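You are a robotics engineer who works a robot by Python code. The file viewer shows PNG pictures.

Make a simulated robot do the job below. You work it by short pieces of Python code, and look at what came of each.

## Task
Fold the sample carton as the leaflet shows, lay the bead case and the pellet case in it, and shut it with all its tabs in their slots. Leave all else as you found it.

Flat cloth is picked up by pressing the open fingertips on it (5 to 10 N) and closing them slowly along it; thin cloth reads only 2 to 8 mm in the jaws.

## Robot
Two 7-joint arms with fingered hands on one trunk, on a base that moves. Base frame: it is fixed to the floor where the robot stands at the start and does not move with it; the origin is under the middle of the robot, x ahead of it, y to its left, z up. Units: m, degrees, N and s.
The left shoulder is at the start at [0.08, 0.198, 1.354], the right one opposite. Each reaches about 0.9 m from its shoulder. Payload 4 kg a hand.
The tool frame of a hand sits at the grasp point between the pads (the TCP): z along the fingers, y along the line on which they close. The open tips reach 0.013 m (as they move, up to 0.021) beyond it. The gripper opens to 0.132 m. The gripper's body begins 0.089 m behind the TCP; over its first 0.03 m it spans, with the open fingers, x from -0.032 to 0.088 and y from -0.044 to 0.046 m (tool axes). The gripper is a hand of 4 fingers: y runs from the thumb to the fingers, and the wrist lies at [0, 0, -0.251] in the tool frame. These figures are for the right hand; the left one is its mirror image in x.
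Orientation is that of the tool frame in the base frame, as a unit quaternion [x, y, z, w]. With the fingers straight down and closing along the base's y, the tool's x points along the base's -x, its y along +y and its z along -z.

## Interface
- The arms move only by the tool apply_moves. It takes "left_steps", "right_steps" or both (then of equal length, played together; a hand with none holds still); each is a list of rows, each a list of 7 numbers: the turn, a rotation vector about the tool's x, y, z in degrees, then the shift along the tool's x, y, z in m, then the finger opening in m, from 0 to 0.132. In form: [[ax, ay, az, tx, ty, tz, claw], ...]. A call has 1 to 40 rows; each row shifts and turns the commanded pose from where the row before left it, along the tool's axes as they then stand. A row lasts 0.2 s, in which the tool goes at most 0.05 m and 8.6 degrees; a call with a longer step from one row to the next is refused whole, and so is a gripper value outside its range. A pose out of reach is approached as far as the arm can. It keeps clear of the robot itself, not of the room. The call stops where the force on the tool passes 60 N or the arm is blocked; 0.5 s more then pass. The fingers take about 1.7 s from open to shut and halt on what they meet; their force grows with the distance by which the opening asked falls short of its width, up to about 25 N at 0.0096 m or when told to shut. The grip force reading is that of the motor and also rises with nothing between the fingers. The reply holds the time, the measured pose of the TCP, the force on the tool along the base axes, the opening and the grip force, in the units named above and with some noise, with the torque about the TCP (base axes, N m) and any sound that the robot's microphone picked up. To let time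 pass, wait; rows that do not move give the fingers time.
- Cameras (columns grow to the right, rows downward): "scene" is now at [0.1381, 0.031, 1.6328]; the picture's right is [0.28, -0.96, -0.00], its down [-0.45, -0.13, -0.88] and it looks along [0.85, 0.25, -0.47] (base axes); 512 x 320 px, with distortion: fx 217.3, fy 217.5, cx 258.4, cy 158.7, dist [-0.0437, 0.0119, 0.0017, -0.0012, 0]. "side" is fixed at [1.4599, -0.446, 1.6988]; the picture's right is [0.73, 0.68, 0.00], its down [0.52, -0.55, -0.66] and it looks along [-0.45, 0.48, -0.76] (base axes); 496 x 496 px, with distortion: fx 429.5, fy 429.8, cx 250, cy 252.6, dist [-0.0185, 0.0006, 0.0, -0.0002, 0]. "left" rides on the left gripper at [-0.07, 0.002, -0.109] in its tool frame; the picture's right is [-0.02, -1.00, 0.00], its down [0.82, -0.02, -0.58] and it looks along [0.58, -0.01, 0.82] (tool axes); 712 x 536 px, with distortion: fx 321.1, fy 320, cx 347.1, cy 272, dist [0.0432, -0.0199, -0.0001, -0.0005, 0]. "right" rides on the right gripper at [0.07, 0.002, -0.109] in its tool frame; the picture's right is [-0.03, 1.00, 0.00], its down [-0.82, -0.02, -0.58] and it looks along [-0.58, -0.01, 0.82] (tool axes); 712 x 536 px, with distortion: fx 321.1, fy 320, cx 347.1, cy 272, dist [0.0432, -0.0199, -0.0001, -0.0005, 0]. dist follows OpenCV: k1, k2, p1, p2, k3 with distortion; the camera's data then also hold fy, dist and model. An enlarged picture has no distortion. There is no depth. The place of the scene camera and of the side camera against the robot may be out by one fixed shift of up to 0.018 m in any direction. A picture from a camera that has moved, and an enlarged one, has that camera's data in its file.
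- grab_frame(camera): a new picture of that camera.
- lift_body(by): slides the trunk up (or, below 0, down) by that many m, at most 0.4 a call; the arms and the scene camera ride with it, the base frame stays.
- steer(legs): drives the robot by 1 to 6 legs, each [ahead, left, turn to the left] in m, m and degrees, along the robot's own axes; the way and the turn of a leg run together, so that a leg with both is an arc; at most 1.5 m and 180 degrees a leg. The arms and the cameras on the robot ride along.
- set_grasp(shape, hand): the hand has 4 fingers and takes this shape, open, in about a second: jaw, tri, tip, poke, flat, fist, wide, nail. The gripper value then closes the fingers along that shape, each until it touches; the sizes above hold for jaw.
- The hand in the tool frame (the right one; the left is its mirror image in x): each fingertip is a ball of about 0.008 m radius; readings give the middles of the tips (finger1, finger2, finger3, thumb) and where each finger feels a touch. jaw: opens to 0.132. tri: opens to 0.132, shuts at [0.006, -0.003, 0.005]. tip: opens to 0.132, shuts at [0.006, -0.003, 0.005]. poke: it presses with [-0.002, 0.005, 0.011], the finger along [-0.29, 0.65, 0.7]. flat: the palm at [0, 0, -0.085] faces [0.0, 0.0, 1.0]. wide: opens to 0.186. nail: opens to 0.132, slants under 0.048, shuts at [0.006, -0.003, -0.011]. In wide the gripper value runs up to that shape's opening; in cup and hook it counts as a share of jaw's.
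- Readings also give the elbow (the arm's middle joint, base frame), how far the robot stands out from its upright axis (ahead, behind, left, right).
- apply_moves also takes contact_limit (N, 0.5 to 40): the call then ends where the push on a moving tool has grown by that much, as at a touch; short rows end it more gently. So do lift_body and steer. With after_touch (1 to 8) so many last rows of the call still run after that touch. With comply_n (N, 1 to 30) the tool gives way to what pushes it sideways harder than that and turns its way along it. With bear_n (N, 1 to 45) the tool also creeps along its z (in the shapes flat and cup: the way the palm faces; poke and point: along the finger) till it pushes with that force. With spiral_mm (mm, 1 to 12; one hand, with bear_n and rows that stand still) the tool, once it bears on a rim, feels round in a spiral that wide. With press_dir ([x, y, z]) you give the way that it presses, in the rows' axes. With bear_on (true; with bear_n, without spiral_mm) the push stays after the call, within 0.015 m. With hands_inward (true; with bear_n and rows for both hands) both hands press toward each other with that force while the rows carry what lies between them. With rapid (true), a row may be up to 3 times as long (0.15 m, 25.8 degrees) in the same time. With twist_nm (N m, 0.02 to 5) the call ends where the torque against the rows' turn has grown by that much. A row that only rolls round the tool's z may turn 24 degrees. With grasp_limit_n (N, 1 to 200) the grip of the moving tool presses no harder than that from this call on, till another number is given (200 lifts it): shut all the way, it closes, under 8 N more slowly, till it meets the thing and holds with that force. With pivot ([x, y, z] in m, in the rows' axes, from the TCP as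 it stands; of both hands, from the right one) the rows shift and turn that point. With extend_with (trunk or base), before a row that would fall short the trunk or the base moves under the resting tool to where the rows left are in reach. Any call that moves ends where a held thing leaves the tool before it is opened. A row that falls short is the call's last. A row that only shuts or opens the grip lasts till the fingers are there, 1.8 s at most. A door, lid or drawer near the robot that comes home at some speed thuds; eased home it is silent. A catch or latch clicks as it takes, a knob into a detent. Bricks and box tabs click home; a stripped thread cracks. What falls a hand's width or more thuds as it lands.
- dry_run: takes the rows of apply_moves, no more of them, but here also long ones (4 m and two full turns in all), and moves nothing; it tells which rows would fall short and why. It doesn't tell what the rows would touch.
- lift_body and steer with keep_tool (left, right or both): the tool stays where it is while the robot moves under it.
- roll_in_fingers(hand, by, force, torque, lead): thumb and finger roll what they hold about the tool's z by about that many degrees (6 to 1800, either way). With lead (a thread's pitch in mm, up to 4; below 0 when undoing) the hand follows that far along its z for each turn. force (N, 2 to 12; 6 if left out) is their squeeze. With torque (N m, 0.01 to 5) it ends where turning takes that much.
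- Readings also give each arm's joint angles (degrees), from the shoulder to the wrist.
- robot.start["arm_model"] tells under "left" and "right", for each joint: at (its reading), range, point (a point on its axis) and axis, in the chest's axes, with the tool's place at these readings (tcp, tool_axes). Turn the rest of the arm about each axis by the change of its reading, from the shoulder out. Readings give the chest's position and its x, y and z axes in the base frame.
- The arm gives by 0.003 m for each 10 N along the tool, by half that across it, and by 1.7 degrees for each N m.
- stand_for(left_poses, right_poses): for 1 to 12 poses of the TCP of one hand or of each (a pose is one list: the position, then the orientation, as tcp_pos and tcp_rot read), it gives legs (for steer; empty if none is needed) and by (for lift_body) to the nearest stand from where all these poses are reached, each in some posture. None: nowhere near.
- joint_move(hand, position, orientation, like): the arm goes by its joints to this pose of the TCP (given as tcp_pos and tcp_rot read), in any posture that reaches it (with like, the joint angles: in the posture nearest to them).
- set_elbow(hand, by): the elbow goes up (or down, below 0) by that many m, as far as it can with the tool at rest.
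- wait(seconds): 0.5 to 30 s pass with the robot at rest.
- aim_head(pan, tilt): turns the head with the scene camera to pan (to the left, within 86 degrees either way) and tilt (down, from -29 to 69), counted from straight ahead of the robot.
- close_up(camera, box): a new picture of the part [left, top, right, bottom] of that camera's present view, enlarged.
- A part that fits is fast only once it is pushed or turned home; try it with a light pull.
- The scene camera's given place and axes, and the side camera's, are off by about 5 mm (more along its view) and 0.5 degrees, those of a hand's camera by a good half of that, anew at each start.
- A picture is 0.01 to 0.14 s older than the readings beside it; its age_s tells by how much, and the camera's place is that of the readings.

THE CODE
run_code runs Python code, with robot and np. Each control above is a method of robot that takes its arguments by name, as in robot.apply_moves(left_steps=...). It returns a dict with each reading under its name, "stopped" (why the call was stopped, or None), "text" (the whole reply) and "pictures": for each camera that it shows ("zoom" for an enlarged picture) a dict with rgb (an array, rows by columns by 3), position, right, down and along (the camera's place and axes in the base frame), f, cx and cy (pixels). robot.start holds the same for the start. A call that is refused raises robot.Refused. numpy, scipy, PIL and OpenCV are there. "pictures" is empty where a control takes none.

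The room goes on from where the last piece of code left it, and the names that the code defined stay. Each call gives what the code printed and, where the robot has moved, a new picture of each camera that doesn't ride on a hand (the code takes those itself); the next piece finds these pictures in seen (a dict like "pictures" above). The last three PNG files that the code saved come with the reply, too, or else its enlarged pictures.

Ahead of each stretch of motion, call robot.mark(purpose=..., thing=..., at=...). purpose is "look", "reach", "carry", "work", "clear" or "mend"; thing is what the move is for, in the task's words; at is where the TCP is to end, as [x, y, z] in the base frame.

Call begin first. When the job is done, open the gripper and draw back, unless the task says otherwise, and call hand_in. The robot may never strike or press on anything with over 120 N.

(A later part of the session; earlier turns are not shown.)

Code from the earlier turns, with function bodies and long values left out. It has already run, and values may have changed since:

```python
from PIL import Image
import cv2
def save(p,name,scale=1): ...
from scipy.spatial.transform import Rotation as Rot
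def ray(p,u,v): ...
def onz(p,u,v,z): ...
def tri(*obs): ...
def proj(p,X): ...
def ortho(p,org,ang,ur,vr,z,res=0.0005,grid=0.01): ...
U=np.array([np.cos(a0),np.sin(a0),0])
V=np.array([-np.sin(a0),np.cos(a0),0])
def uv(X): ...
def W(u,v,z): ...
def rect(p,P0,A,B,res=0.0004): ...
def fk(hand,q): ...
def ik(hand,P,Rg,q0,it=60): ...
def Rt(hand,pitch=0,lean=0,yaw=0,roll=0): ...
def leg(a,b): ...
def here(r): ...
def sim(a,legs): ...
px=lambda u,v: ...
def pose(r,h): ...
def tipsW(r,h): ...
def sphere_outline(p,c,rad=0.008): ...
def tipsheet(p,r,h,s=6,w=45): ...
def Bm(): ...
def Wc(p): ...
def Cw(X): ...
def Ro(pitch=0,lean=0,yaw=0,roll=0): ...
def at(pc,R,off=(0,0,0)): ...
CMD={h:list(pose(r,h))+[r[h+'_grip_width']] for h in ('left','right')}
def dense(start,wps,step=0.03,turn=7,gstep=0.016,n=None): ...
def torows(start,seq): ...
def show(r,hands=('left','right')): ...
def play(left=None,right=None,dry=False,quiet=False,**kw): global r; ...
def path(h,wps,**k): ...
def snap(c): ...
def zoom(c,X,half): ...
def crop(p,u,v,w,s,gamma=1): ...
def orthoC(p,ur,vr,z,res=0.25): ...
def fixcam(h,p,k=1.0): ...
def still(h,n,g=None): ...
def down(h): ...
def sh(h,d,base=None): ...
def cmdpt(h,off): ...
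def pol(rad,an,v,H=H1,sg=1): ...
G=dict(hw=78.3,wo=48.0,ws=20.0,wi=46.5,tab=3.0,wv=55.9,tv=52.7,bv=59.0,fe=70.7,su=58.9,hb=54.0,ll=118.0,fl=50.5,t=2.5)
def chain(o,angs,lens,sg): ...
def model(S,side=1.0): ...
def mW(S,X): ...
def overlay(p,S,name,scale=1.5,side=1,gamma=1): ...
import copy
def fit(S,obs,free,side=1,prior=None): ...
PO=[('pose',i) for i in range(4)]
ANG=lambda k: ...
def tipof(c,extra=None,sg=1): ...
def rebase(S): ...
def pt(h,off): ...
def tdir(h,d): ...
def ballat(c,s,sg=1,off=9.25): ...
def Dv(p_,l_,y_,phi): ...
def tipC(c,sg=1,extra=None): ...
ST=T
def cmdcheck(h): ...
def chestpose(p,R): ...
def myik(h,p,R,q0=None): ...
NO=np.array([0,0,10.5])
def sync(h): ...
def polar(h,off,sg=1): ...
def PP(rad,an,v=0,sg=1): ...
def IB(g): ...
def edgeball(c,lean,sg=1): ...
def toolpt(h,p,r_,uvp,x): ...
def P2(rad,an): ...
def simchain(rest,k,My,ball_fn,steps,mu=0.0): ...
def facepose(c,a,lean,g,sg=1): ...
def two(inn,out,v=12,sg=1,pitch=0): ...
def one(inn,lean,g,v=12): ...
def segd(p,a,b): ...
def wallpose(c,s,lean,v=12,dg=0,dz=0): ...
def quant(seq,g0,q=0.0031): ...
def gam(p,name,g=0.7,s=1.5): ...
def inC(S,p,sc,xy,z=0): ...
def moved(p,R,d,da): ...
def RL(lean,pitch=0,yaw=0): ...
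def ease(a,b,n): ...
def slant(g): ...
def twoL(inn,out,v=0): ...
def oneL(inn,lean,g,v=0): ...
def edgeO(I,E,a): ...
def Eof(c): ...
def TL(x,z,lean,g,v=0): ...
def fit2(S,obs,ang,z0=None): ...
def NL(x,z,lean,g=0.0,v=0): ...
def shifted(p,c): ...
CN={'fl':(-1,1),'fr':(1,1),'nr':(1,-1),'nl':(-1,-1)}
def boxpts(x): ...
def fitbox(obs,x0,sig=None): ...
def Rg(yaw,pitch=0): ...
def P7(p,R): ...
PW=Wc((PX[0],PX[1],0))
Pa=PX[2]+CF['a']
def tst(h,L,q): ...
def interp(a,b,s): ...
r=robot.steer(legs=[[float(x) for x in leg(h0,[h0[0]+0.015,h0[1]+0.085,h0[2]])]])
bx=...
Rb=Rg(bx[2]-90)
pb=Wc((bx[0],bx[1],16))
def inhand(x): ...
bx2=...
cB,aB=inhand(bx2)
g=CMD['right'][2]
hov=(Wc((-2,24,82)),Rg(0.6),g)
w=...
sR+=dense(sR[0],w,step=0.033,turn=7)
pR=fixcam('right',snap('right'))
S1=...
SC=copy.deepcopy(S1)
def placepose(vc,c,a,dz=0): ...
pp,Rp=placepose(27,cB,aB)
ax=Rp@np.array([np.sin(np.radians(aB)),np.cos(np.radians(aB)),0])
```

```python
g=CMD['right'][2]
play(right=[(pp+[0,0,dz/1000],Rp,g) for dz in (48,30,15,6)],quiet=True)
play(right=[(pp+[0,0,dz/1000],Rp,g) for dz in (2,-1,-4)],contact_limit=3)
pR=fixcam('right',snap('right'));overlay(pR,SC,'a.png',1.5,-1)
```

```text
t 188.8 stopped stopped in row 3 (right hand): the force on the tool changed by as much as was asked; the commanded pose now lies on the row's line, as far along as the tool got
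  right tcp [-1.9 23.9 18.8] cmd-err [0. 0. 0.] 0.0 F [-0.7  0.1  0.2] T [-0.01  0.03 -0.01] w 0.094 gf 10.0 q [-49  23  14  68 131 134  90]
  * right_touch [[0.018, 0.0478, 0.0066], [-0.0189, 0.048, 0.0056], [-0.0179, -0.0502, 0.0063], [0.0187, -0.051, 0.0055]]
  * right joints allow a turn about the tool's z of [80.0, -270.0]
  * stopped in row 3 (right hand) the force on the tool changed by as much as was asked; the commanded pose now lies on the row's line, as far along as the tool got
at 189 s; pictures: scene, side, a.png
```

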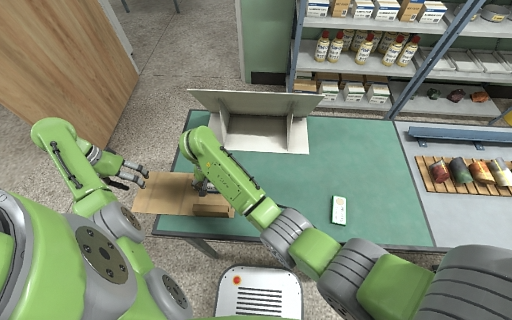

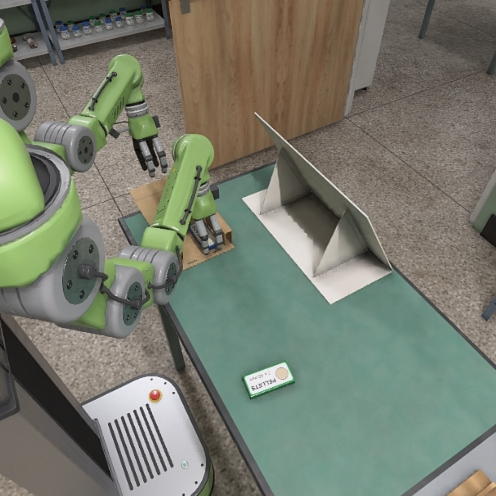

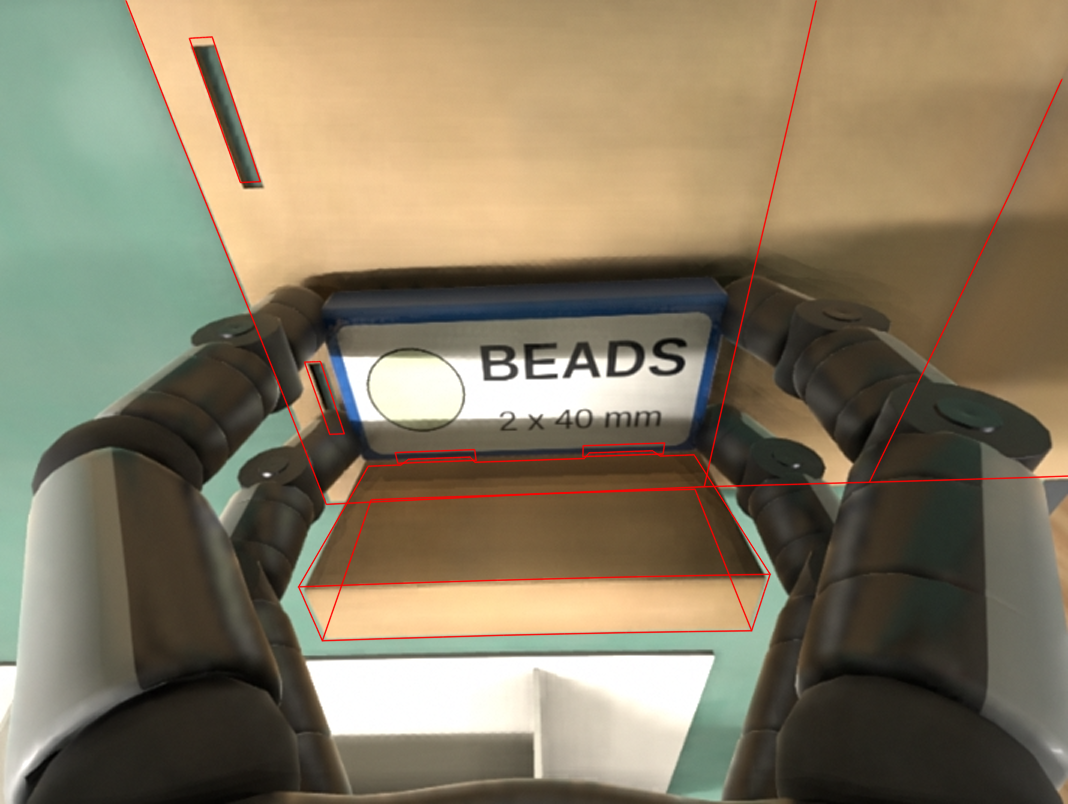

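```python
CMD['right'][0]=Wc(cmdcheck('right'));p0,R0=CMD['right'][:2]
sR=[(p0,R0,0.108),(p0,R0,0.118),(p0+[0,0,0.008],R0,0.118),(p0+[0,0,0.032],R0,0.118)]
hov=(PW+[0,0,0.072],Rg(Pa+90),0.120)
sR+=dense(sR[-1],[(Wc((5,22,82)),R0,0.118),(Wc((110,8,100)),Rg(15),0.118),(Wc((330,-26,95)),Rg(62),0.120),hov],step=0.033,turn=8)
robot.mark(purpose='reach',thing='pellet case',at=[float(x) for x in PW+[0,0,0.016]])
play(right=sR)
pR=fixcam('right',snap('right'));save(pR,'a.png',1.5)
zs=robot.close_up(camera='scene',box=[160,145,260,235])['pictures']['zoom'];save(zs,'b.png',2)
```

```text
t 194.6 stopped None
  right tcp [404.7 -35.5  73.5] cmd-err [-14.7   0.6   1.5] 3.0 F [ 0.   0.3 -0.1] T [-0.01 -0.01  0.02] w 0.1202 gf 0.0 q [  6 -54  82  80 127 139 -47]
  * right hand out of reach, approached as far as the arm can row 18 (row 18: the arm would meet the robot's body; short by 0.015 m and 3.0 degrees)
  * right joints allow a turn about the tool's z of [240.0, -50.0]
at 195 s; pictures: scene, side, a.png, b.png
```

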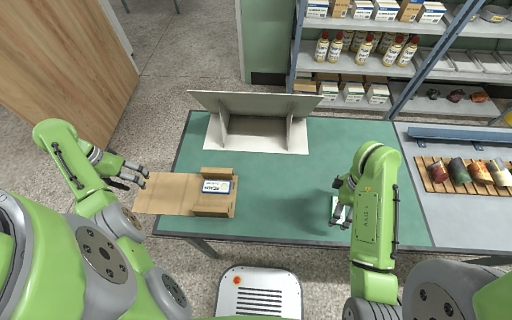

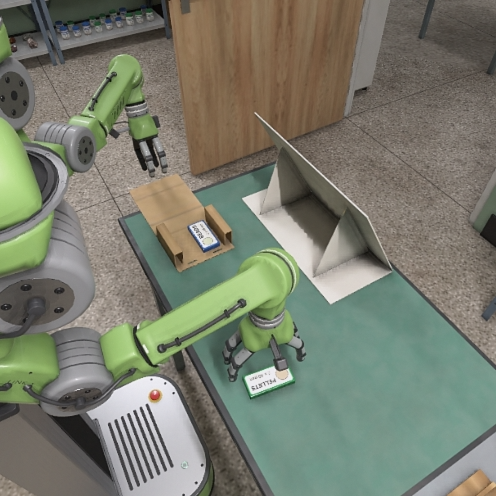

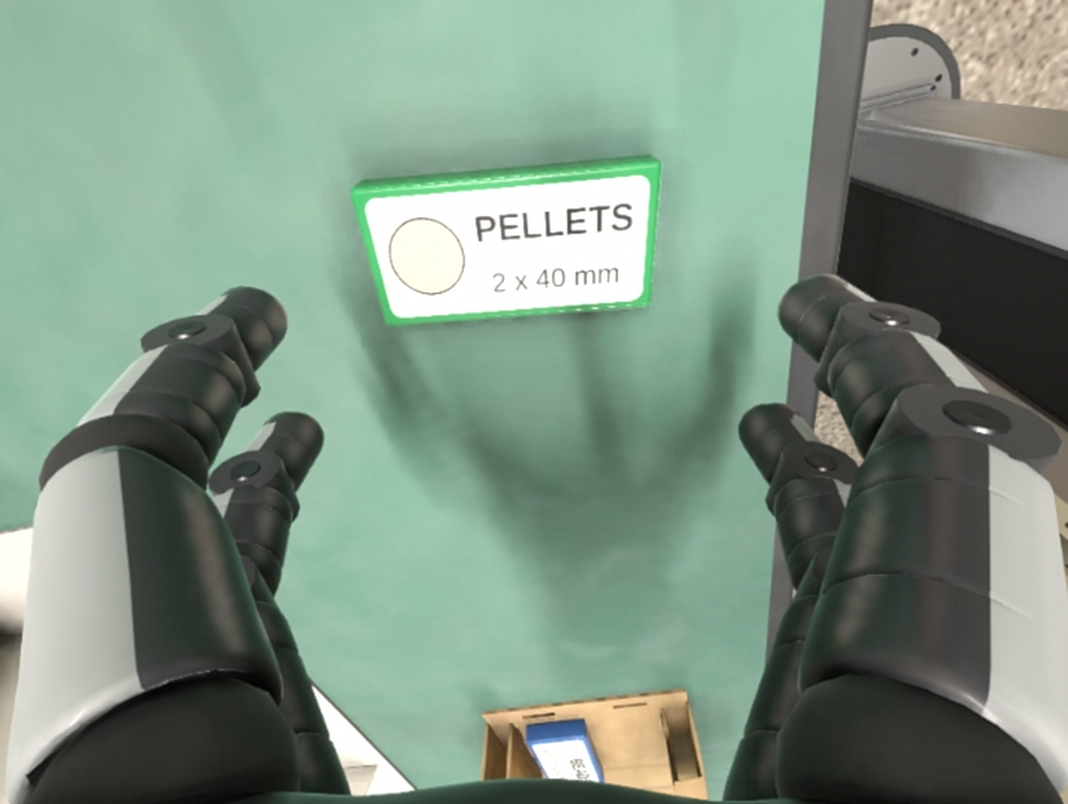

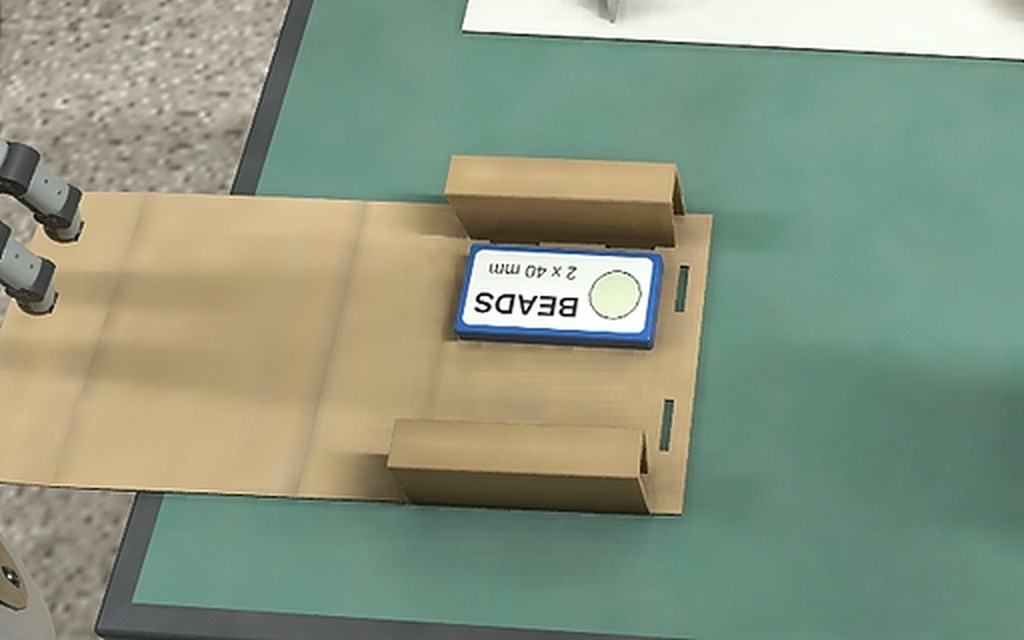

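```python
sync('right');CMD['right'][0]=Wc(cmdcheck('right'));p_=Cw(PW)
px=fitbox([(pR,1.5,dict(fr=(351,189),nr=(662,160),nl=(648,308),fl=(386,325)),0)],[p_[0],p_[1],Pa,96.6,46.8,13,0],sig=np.array([100,100,100,.2,.2,.2,5]))
Rb=Rg(px[2]+90);pb=Wc((px[0],px[1],15))
sR=[interp(tuple(CMD['right']),(pb+[0,0,0.03],Rb,0.118),0.5)]+[(pb+[0,0,dz/1000],Rb,g) for dz,g in [(30,0.118),(15,0.116),(6,0.116),(1,0.116),(0,0.116),(0,0.116),(0,0.104),(0,0.085)]]
d=play(right=sR,dry=True);print(r['chest position'],r['trunk travel left (down, up)'])
```

```text
[421.3 -32.3  -9.2  96.6  46.8  13.    0.2] rms 0.5
9 rows: every row is in reach
right fingertips at the last pose, as now bent (base frame): [[1.21, -0.218, 0.87], [1.178, -0.202, 0.87], [1.238, -0.08, 0.872], [1.269, -0.097, 0.87]]
[0.8848, -0.416, 1.3558] [-0.761, 0.079]
at 195 s; pictures: scene, side
```

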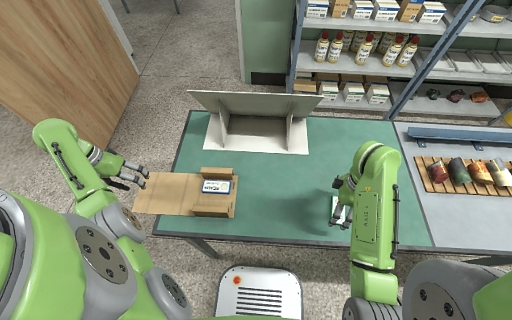

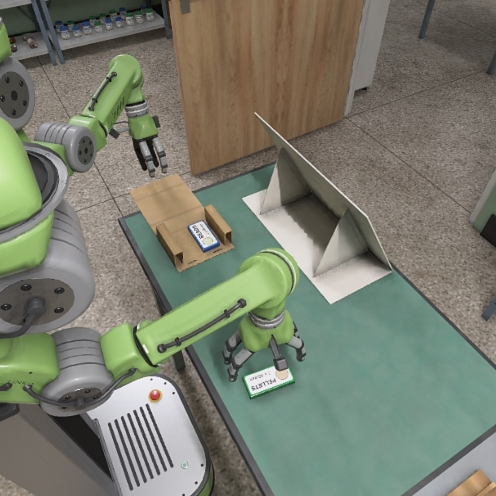

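```python
sR=[(p-[0,0,0.0005],R,g) for p,R,g in sR];pb=sR[-1][0]
play(right=sR,grasp_limit_n=10)
print(np.round([Cw(x) for x in tipsW(r,'right')],1))
pR=fixcam('right',snap('right'));save(pR,'a.png',1.5)
```

```text
t 196.2 stopped stopped in row 3 (right hand): the arm was blocked (upper arm on the robot's body); the commanded pose is now the measured one
  right tcp [413.3 -34.   52.1] cmd-err [0. 0. 0.] 0.6 F [-0.4 -0.3  0.2] T [ 0.   -0.01  0.  ] w 0.1104 gf 8.3 q [  8 -50  75  83 127 138 -52]
  * right joints allow a turn about the tool's z of [240.0, -20.0]
  * the right upper arm leant on something, up to 49 N 
  * hardest press of base, trunk or arm so far 47 N
  * stops so far 1
  * stopped in row 3 (right hand) the arm was blocked (upper arm on the robot's body); the commanded pose is now the measured one
[[422.2 -88.7  44. ]
 [387.3 -82.8  42.9]
 [404.1  20.2  44.3]
 [440.4  17.9  44.9]]
at 196 s; hardest press of base, trunk or arm so far: 47 N; pictures: scene, side, a.png
```

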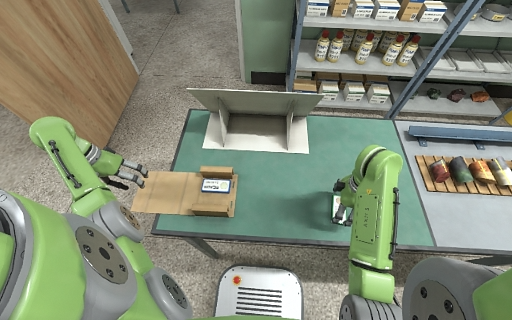

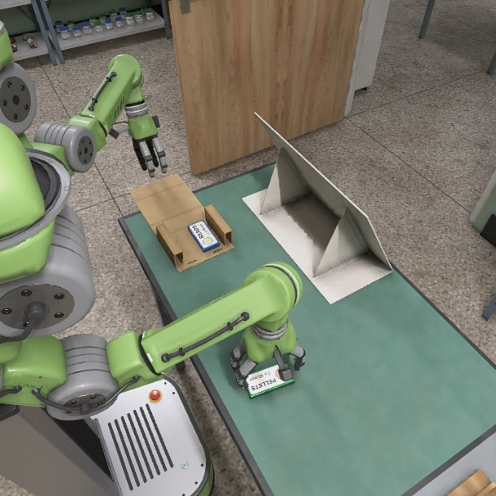

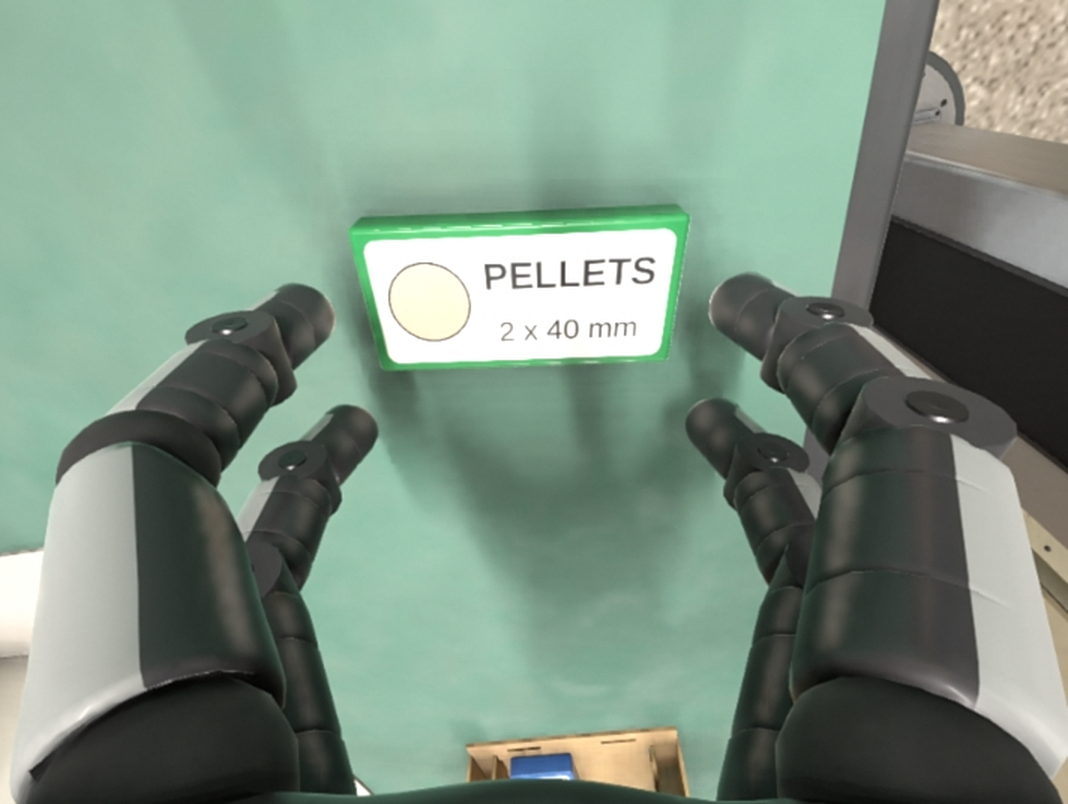

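```python
import inspect
print(NO,G,SC,ST,px,PW)
ps=snap('side');pc=snap('scene');pr=snap('right')
save(ps,'a.png',1.8);save(pc,'b.png',2);save(pr,'c.png',1.3)
```

```text
[ 0.   0.  10.5] {'hw': 78.3, 'wo': 48.0, 'ws': 20.0, 'wi': 46.5, 'tab': 3.0, 'wv': 55.9, 'tv': 52.7, 'bv': 59.0, 'fe': 70.7, 'su': 58.9, 'hb': 54.0, 'll': 118.0, 'fl': 50.5, 't': 2.5} {'R': [92, 86, 92], 'L': [87.9048640539551, 94.55663080095665, 92], 'B': [0, 0, 0], 'pose': [-1.1159340379263796, -1.8936385194598517, 2.615728159809603, -89.39040940985942]} {'R': [92, 86, 92], 'L': [87.9048640539551, 94.55663080095665, 92], 'B': [0, 0, 0], 'pose': [0, 0, 0, -90]} [421.3017 -32.29    -9.1715  96.5823  46.8377  13.0004   0.227 ] [ 1.2211 -0.153   0.8609]
at 196 s; hardest press of base, trunk or arm so far: 47 N; pictures: a.png, b.png, c.png
```

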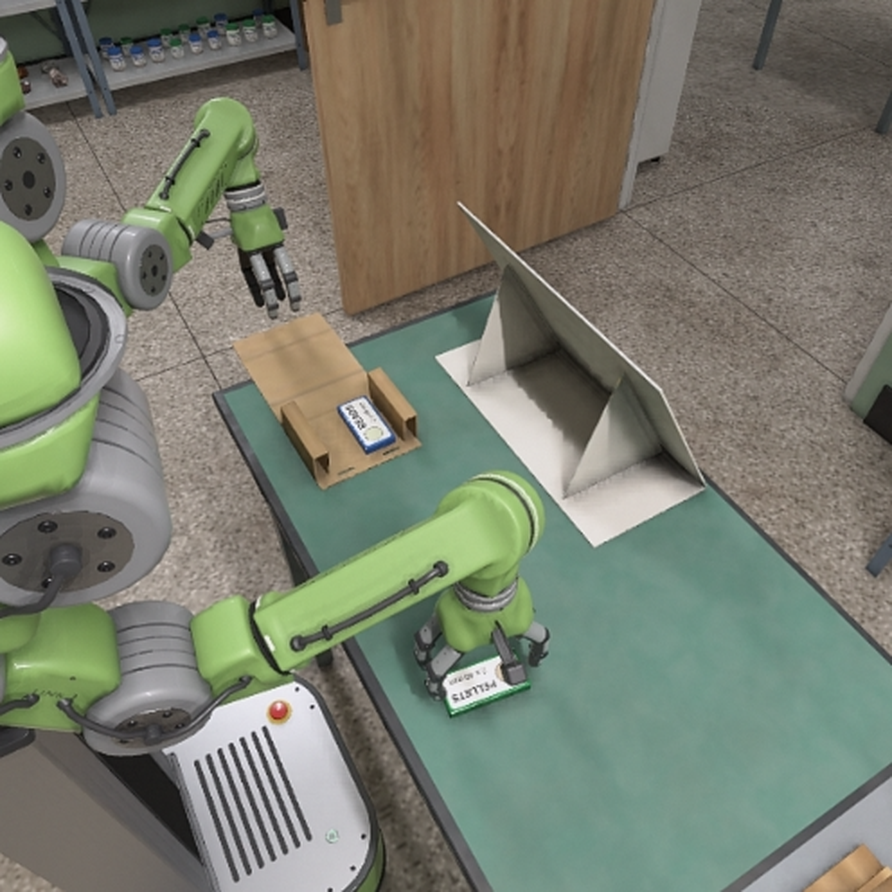

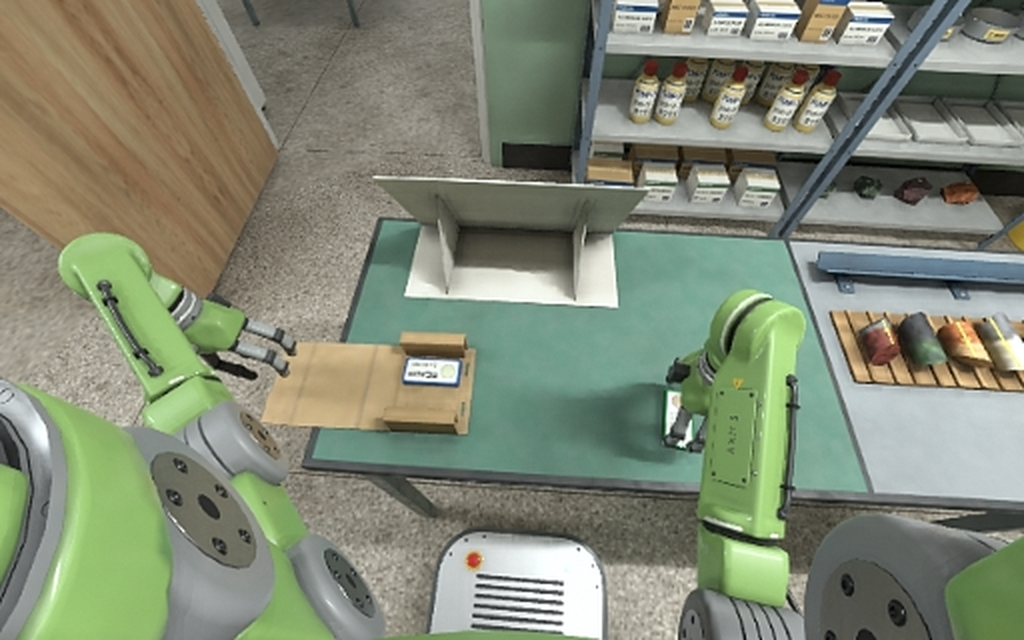

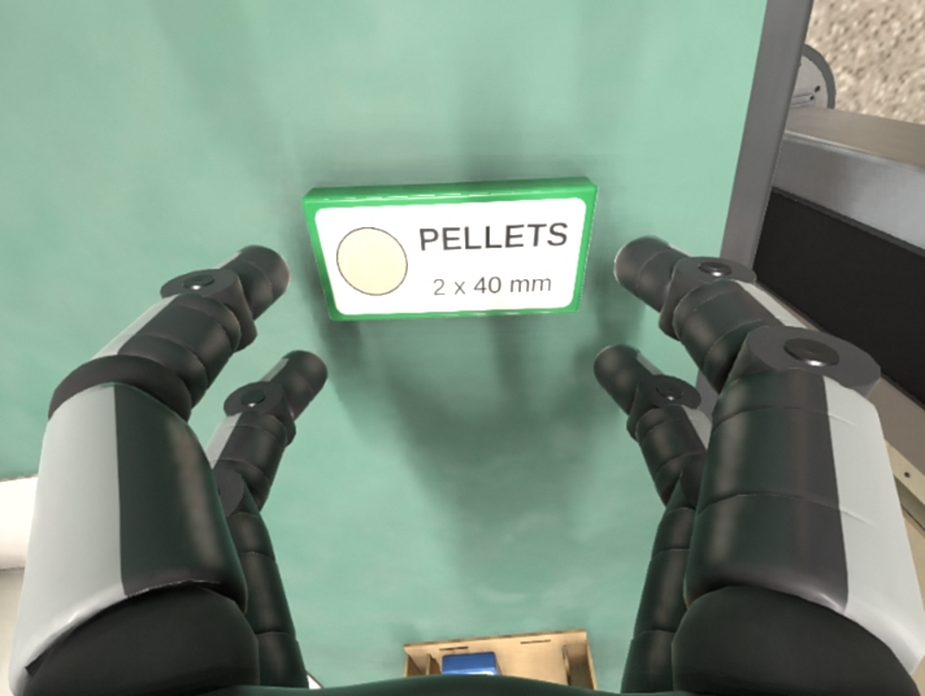

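```python
am=robot.start['arm_model']['right']
print(am)
def ikat(h,p,R,back=0,up=0,left=0,q0=None):
    A=np.array(r['chest axes']).T
    if A[1,0]<0: A=A.T
    c=np.array(r['chest position'])-A[:,0]*back+np.array([0,0,up])+A[:,1]*left
    q,e=ik(h,A.T@(p-c),A.T@R,r[h+'_joint angles'] if q0 is None else q0,120);return np.round(q).astype(int),round(e,4)
Pg=Wc((px[0],px[1],14.5));Rgp=Rg(90+px[2])
print(Cw(CMD['right'][0]),np.round(np.degrees(Rot.from_matrix(Rgp.T@CMD['right'][1]).as_rotvec()),1))
for back in (0,0.05,0.085,0.12):
    for up in (0,0.04,0.07):
        print(back,up,ikat('right',Pg,Rgp,back,up),ikat('left',CMD['left'][0],CMD['left'][1],back,up))
```

```text
{'at': [-10.95, -21.2, 64.06, 75.22, 105.8, 163.89, 26.75], 'range': [[-107.0, 107.0], [-66.0, 124.0], [-26.0, 95.0], [2.0, 147.0], [-164.0, 164.0], [-164.0, 164.0], [-172.0, 172.0]], 'point': [[0.078, -0.1978, 0.1003], [0.0781, -0.1978, 0.0002], [0.0187, -0.2093, -0.1565], [0.1569, -0.1826, -0.2548], [0.2581, -0.163, -0.2405], [0.4377, -0.1283, -0.1426], [0.4379, -0.1283, -0.2126]], 'axis': [[0.0014, 0.0002, -1.0], [0.1899, -0.9818, 0.0001], [0.1899, -0.9818, 0.0001], [0.1899, -0.9818, 0.0001], [0.8656, 0.1674, 0.472], [0.7743, 0.3899, -0.4985], [0.002, 0.0003, -1.0]], 'slides': [False, False, False, False, False, False, False], 'tcp': [0.4382, -0.1282, -0.3939], 'tool_axes': [[-1.0, 0.0001, -0.002], [0.0001, 1.0, 0.0003], [0.002, 0.0003, -1.0]]}
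[413.288  -34.0141  52.1   ] [0. 0. 0.]
0 0 (array([  9, -44,  65,  84, 131, 133, -49]), np.float64(0.0)) (array([  47,  -12,   84,   25,   71, -144,  -76]), np.float64(0.0001))
0 0.04 (array([  9, -38,  52,  86, 135, 126, -45]), np.float64(0.0)) (array([  47,  -11,   75,   30,   67, -139,  -80]), np.float64(0.0))
0 0.07 (array([  9, -33,  43,  88, 138, 122, -43]), np.float64(0.0)) (array([  47,   -8,   65,   35,   64, -136,  -83]), np.float64(0.0))
0.05 0 (array([  8, -35,  68,  70, 133, 130, -46]), np.float64(0.0)) (array([  43,    0,   75,   22,   69, -140,  -74]), np.float64(0.0001))
0.05 0.04 (array([  8, -29,  56,  74, 136, 125, -43]), np.float64(0.0)) (array([  43,    1,   64,   28,   66, -136,  -78]), np.float64(0.0))
0.05 0.07 (array([  8, -25,  46,  76, 139, 121, -41]), np.float64(0.0)) (array([  43,    4,   54,   35,   64, -134,  -80]), np.float64(0.0))
0.085 0 (array([  7, -27,  67,  62, 134, 129, -45]), np.float64(0.0)) (array([  40,    9,   66,   21,   68, -139,  -73]), np.float64(0.0001))
0.085 0.04 (array([  7, -22,  55,  67, 137, 124, -42]), np.float64(0.0)) (array([  40,   10,   54,   29,   65, -134,  -76]), np.float64(0.0))
0.085 0.07 (array([  7, -17,  45,  69, 139, 120, -39]), np.float64(0.0001)) (array([  40,   13,   44,   35,   63, -132,  -79]), np.float64(0.0))
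0.12 0 (array([  6, -18,  64,  55, 135, 127, -43]), np.float64(0.0)) (array([  38,   18,   54,   23,   67, -137,  -72]), np.float64(0.0))
0.12 0.04 (array([  6, -13,  52,  60, 138, 122, -40]), np.float64(0.0)) (array([  38,   20,   43,   30,   64, -132,  -75]), np.float64(0.0))
0.12 0.07 (array([  6,  -9,  42,  63, 140, 118, -38]), np.float64(0.0001)) (array([  38,   23,   32,   35,   62, -129,  -78]), np.float64(0.0))
at 196 s; hardest press of base, trunk or arm so far: 47 N; pictures: none, as the robot has not moved
```

```python
robot.mark(purpose="mend",thing="pellet case",at=[float(x) for x in CMD['right'][0]])
r=robot.steer(legs=[[-0.085,0,0]],keep_tool='both')
show(r);print(here(r));print(r['text'])
print(cmdcheck('right'),cmdcheck('left'))
```

```text
t 198.5 stopped None
  left tcp [-259.    -2.7   69.2] cmd-err [-0.7 -1.4 -0. ] 0.2 F [-0.4  0.8 -0.7] T [-0.02  0.04  0.03] w 0.0551 gf 0.0 q [  40    8   66   22   69 -140  -72]
  right tcp [413.4 -34.5  50.8] cmd-err [ 0.1 -0.5 -1.3] 0.6 F [0.5 0.3 1.6] T [0.05 0.01 0.01] w 0.1152 gf 0.0 q [  6 -29  72  65 127 139 -50]
  * the right upper arm leant on something, up to 6 N 
  * hardest press of base, trunk or arm so far 47 N
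  * stops so far 1
[np.float64(0.06833166475880893), np.float64(-0.5713086062639786), 89.30000000000001]
t: 198.5
left_tcp_pos: [0.5817, 0.0761, 0.9301]
left_tcp_rot: [0.789, 0.59, 0.098, 0.139]
left_ft_force: [-0.1, 0.9, -0.7]
left_wrist_torque: [-0.01, 0.05, 0.03]
left_grip_width: 0.0551
left_grasp_force: 0.0
left_shape: jaw
left_fingertips: [[-0.0176, 0.036, 0.0048], [0.0183, 0.035, 0.0044], [0.0176, -0.035, 0.0052], [-0.018, -0.0352, 0.0054]]
left_joint angles: [40.1, 7.9, 66.1, 22.3, 69.0, -139.5, -72.0]
left_elbow: [0.62, -0.1834, 1.1721]
right_tcp_pos: [1.2158, -0.1498, 0.9117]
right_tcp_rot: [0.973, -0.23, -0.001, 0.001]
right_ft_force: [0.6, 0.1, 1.6]
right_wrist_torque: [0.05, 0.0, 0.01]
right_grip_width: 0.1152
right_grasp_force: 0.0
right_shape: jaw
right_fingertips: [[0.0184, 0.0656, 0.005], [-0.0178, 0.0655, 0.005], [-0.0181, -0.0652, 0.0052], [0.0174, -0.066, 0.0053]]
right_joint angles: [6.0, -28.7, 71.7, 65.2, 127.1, 138.8, -50.0]
right_elbow: [1.0927, -0.4257, 1.1048]
the right upper arm leant on something, up to 6 N
trunk travel left (down, up): [-0.758, 0.082]
robot x, y, heading: [0.8543, -0.4965, 72.4]
stands out: [0.522, 0.275, 0.581, 0.329]
chest position: [0.8588, -0.4964, 1.3473]
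chest axes: [[0.3043, 0.9526, -0.0011], [-0.9526, 0.3043, -0.0009], [-0.0005, 0.0013, 1.0]]
head pan, tilt: [4.1, 58.1]
hardest press of base, trunk or arm so far: 47 N
stops so far: 1
[413.6097 -35.2055  52.225 ] [-258.3908   -1.8252   69.9521]
at 198 s; hardest press of base, trunk or arm so far: 47 N; pictures: scene, side
```

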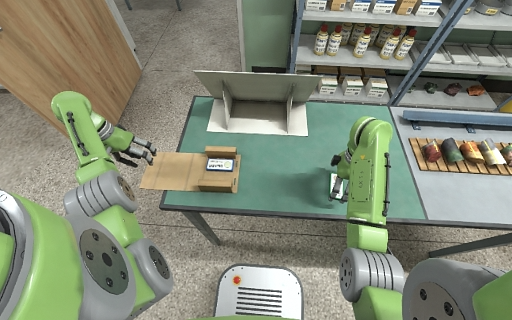

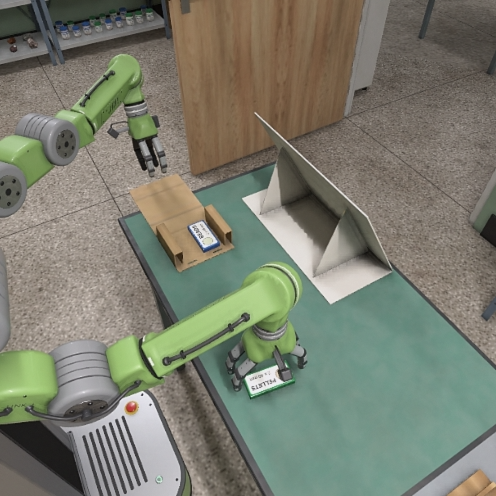

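```python
pr=fixcam('right',snap('right'))
print(CN)
def boxover(p,x,name,scale=2,crop=None):
    im=cv2.resize(p['rgb'],None,fx=scale,fy=scale,interpolation=cv2.INTER_CUBIC);D=boxpts(x)
    for k,X in D.items():
        q=(proj(p,Wc(X))[0]+0.5)*scale-0.5
        cv2.circle(im,(int(q[0]),int(q[1])),2,(255,0,0),-1);cv2.putText(im,k,(int(q[0])+4,int(q[1])-4),0,0.4,(255,0,0),1)
    if crop: im=im[crop[1]:crop[3],crop[0]:crop[2]]
    Image.fromarray(im).save(name)
boxover(pr,px,'a.png',2)
```

```text
{'fl': (-1, 1), 'fr': (1, 1), 'nr': (1, -1), 'nl': (-1, -1)}
at 198 s; hardest press of base, trunk or arm so far: 47 N; pictures: a.png
```

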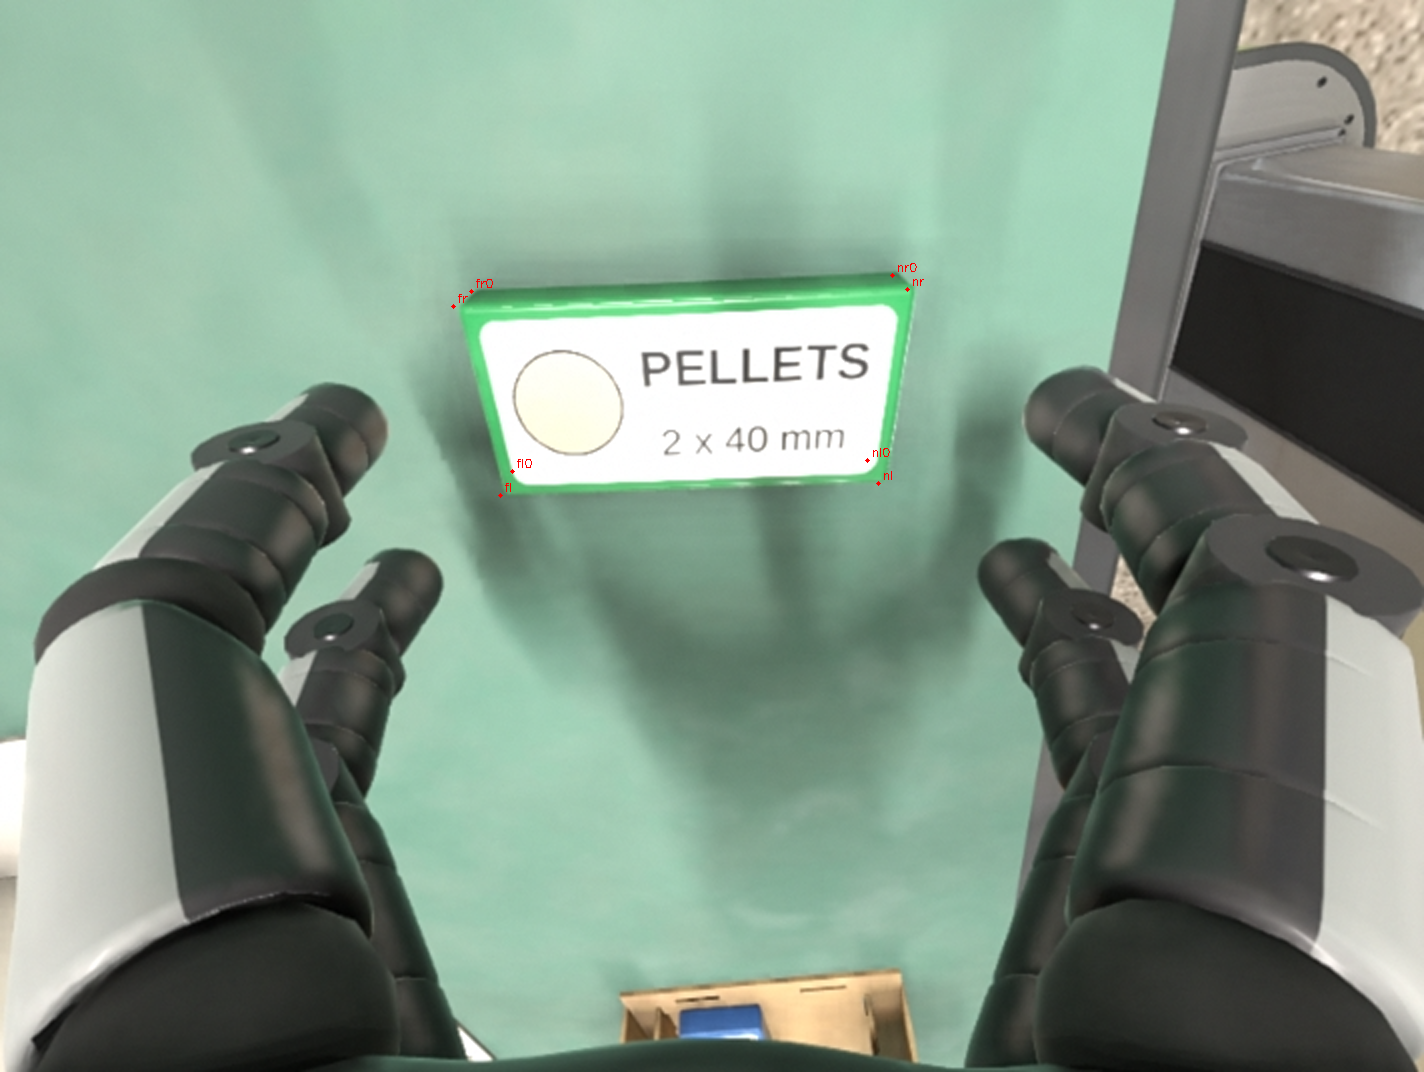

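```python
O={'fr':(460,307),'nr':(914,289),'nl':(885,483),'fl':(506,495),'fr0':(478,291),'nr0':(898,274)}
px2=fitbox([(pr,2,O,0)],px,sig=np.array([100,100,100,1,1,0.3,0.5]))
for h in ('left','right'): CMD[h][0]=Wc(cmdcheck(h))
CMD['right'][2]=0.1152
Rgp=Rg(90+px2[2]);Pg=Wc((px2[0],px2[1],14.5))-Rgp[:,0]*0.0015
print(Cw(Pg))
robot.mark(purpose="reach",thing="pellet case",at=[float(x) for x in Pg])
a=tuple(CMD['right']);mid=(Pg+[0,0,0.018],Rgp,0.1152)
seq=[interp(a,mid,0.5),mid,(Pg+[0,0,0.007],Rgp,0.1152),(Pg+[0,0,0.002],Rgp,0.1152),(Pg,Rgp,0.1152),(Pg,Rgp,0.085)]
play(right=seq,dry=True)
r=play(right=seq,grasp_limit_n=10)
print(r['right_fingertips'])
pr=fixcam('right',snap('right'));boxover(pr,px2,'a.png',2)
```

```text
Traceback (most recent call last):
  File "code127", line 17, in fitbox
    s=least_squares(res,x0);print(np.round(s.x,1),'rms',np.round(np.sqrt(np.mean(s.fun**2)),2));return s.x
  File "code127", line 15, in res
    for k,xy in O.items(): e+=list(proj(p,Wc(D[k]))[0]-((np.array(xy)-[dx,0]+0.5)/sc-0.5))
                                          ~~^^^^^^
  File "code17", line 5, in Wc
    def Wc(p): return W(CF['u'],CF['v'],CF['z'])+Bm()@(np.array(p,float)/1000)
                      ~^^^^^^^^^^^^^^^^^^^^^^^^^
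  File "code5", line 4, in W
    def W(u,v,z): return O+u*U+v*V+np.array([0,0,z])
                         ~^~~~
TypeError: unsupported operand type(s) for +: 'dict' and 'float'
at 198 s; hardest press of base, trunk or arm so far: 47 N; pictures: none, as the robot has not moved
```

```python
obsP=dict(O)
O=np.array([0.8543,-0.4965,0])-0.06833166475880893*U+0.5713086062639786*V
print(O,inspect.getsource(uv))
print(Wc((px[0],px[1],0)),PW,here(r),Cw(pose(r,'right')[0]))
```

```text
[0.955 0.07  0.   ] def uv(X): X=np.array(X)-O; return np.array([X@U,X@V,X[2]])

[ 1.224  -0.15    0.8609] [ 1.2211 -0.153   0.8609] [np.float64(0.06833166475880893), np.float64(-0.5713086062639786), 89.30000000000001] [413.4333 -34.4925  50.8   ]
at 198 s; hardest press of base, trunk or arm so far: 47 N; pictures: none, as the robot has not moved
```

```python
O=np.array([0.955,0.07,0.])
px2=fitbox([(pr,2,obsP,0)],px,sig=np.array([100,100,100,1,1,0.3,0.5]))
for h in ('left','right'): CMD[h][0]=Wc(cmdcheck(h))
CMD['right'][2]=0.1152
Rgp=Rg(90+px2[2]);Pg=Wc((px2[0],px2[1],14.5))-Rgp[:,0]*0.0015
print(Cw(Pg))
assert np.linalg.norm(px2[:2]-px[:2])<4
robot.mark(purpose="reach",thing="pellet case",at=[float(x) for x in Pg])
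a=tuple(CMD['right']);mid=(Pg+[0,0,0.018],Rgp,0.1152)
seq=[interp(a,mid,0.5),mid,(Pg+[0,0,0.007],Rgp,0.1152),(Pg+[0,0,0.002],Rgp,0.1152),(Pg,Rgp,0.1152),(Pg,Rgp,0.085)]
play(right=seq,dry=True)
r=play(right=seq,grasp_limit_n=10)
print(r['right_fingertips'])
pr=fixcam('right',snap('right'));boxover(pr,px2,'a.png',2)
```

```text
[421.2 -33.7  -9.   96.5  46.7  13.    0.2] rms 0.17
[419.7238 -33.4844  14.5   ]
6 rows: every row is in reach
right fingertips at the last pose, as now bent (base frame): [[1.209, -0.218, 0.87], [1.176, -0.202, 0.87], [1.235, -0.084, 0.87], [1.268, -0.1, 0.87]]
t 201.1 stopped None
  right tcp [420.1 -34.8  12.3] cmd-err [ 0.4 -1.3 -2.2] 0.7 F [-1.1 -0.  -0.5] T [-0.01  0.02 -0.03] w 0.0939 gf 10.2 q [  7 -26  64  66 132 131 -46]
  * right_touch [[0.0181, 0.047, 0.0051], [-0.0179, 0.0474, 0.0058], [-0.0183, -0.051, 0.0057], [0.0188, -0.0512, 0.0042]]
  * right joints allow a turn about the tool's z of [240.0, -130.0]
  * hardest press of base, trunk or arm so far 47 N
  * stops so far 1
[[0.0176, 0.0514, 0.0058], [-0.0184, 0.0531, 0.0059], [-0.0174, -0.0557, 0.0052], [0.018, -0.0568, 0.0064]]
at 201 s; hardest press of base, trunk or arm so far: 47 N; pictures: scene, side, a.png
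```

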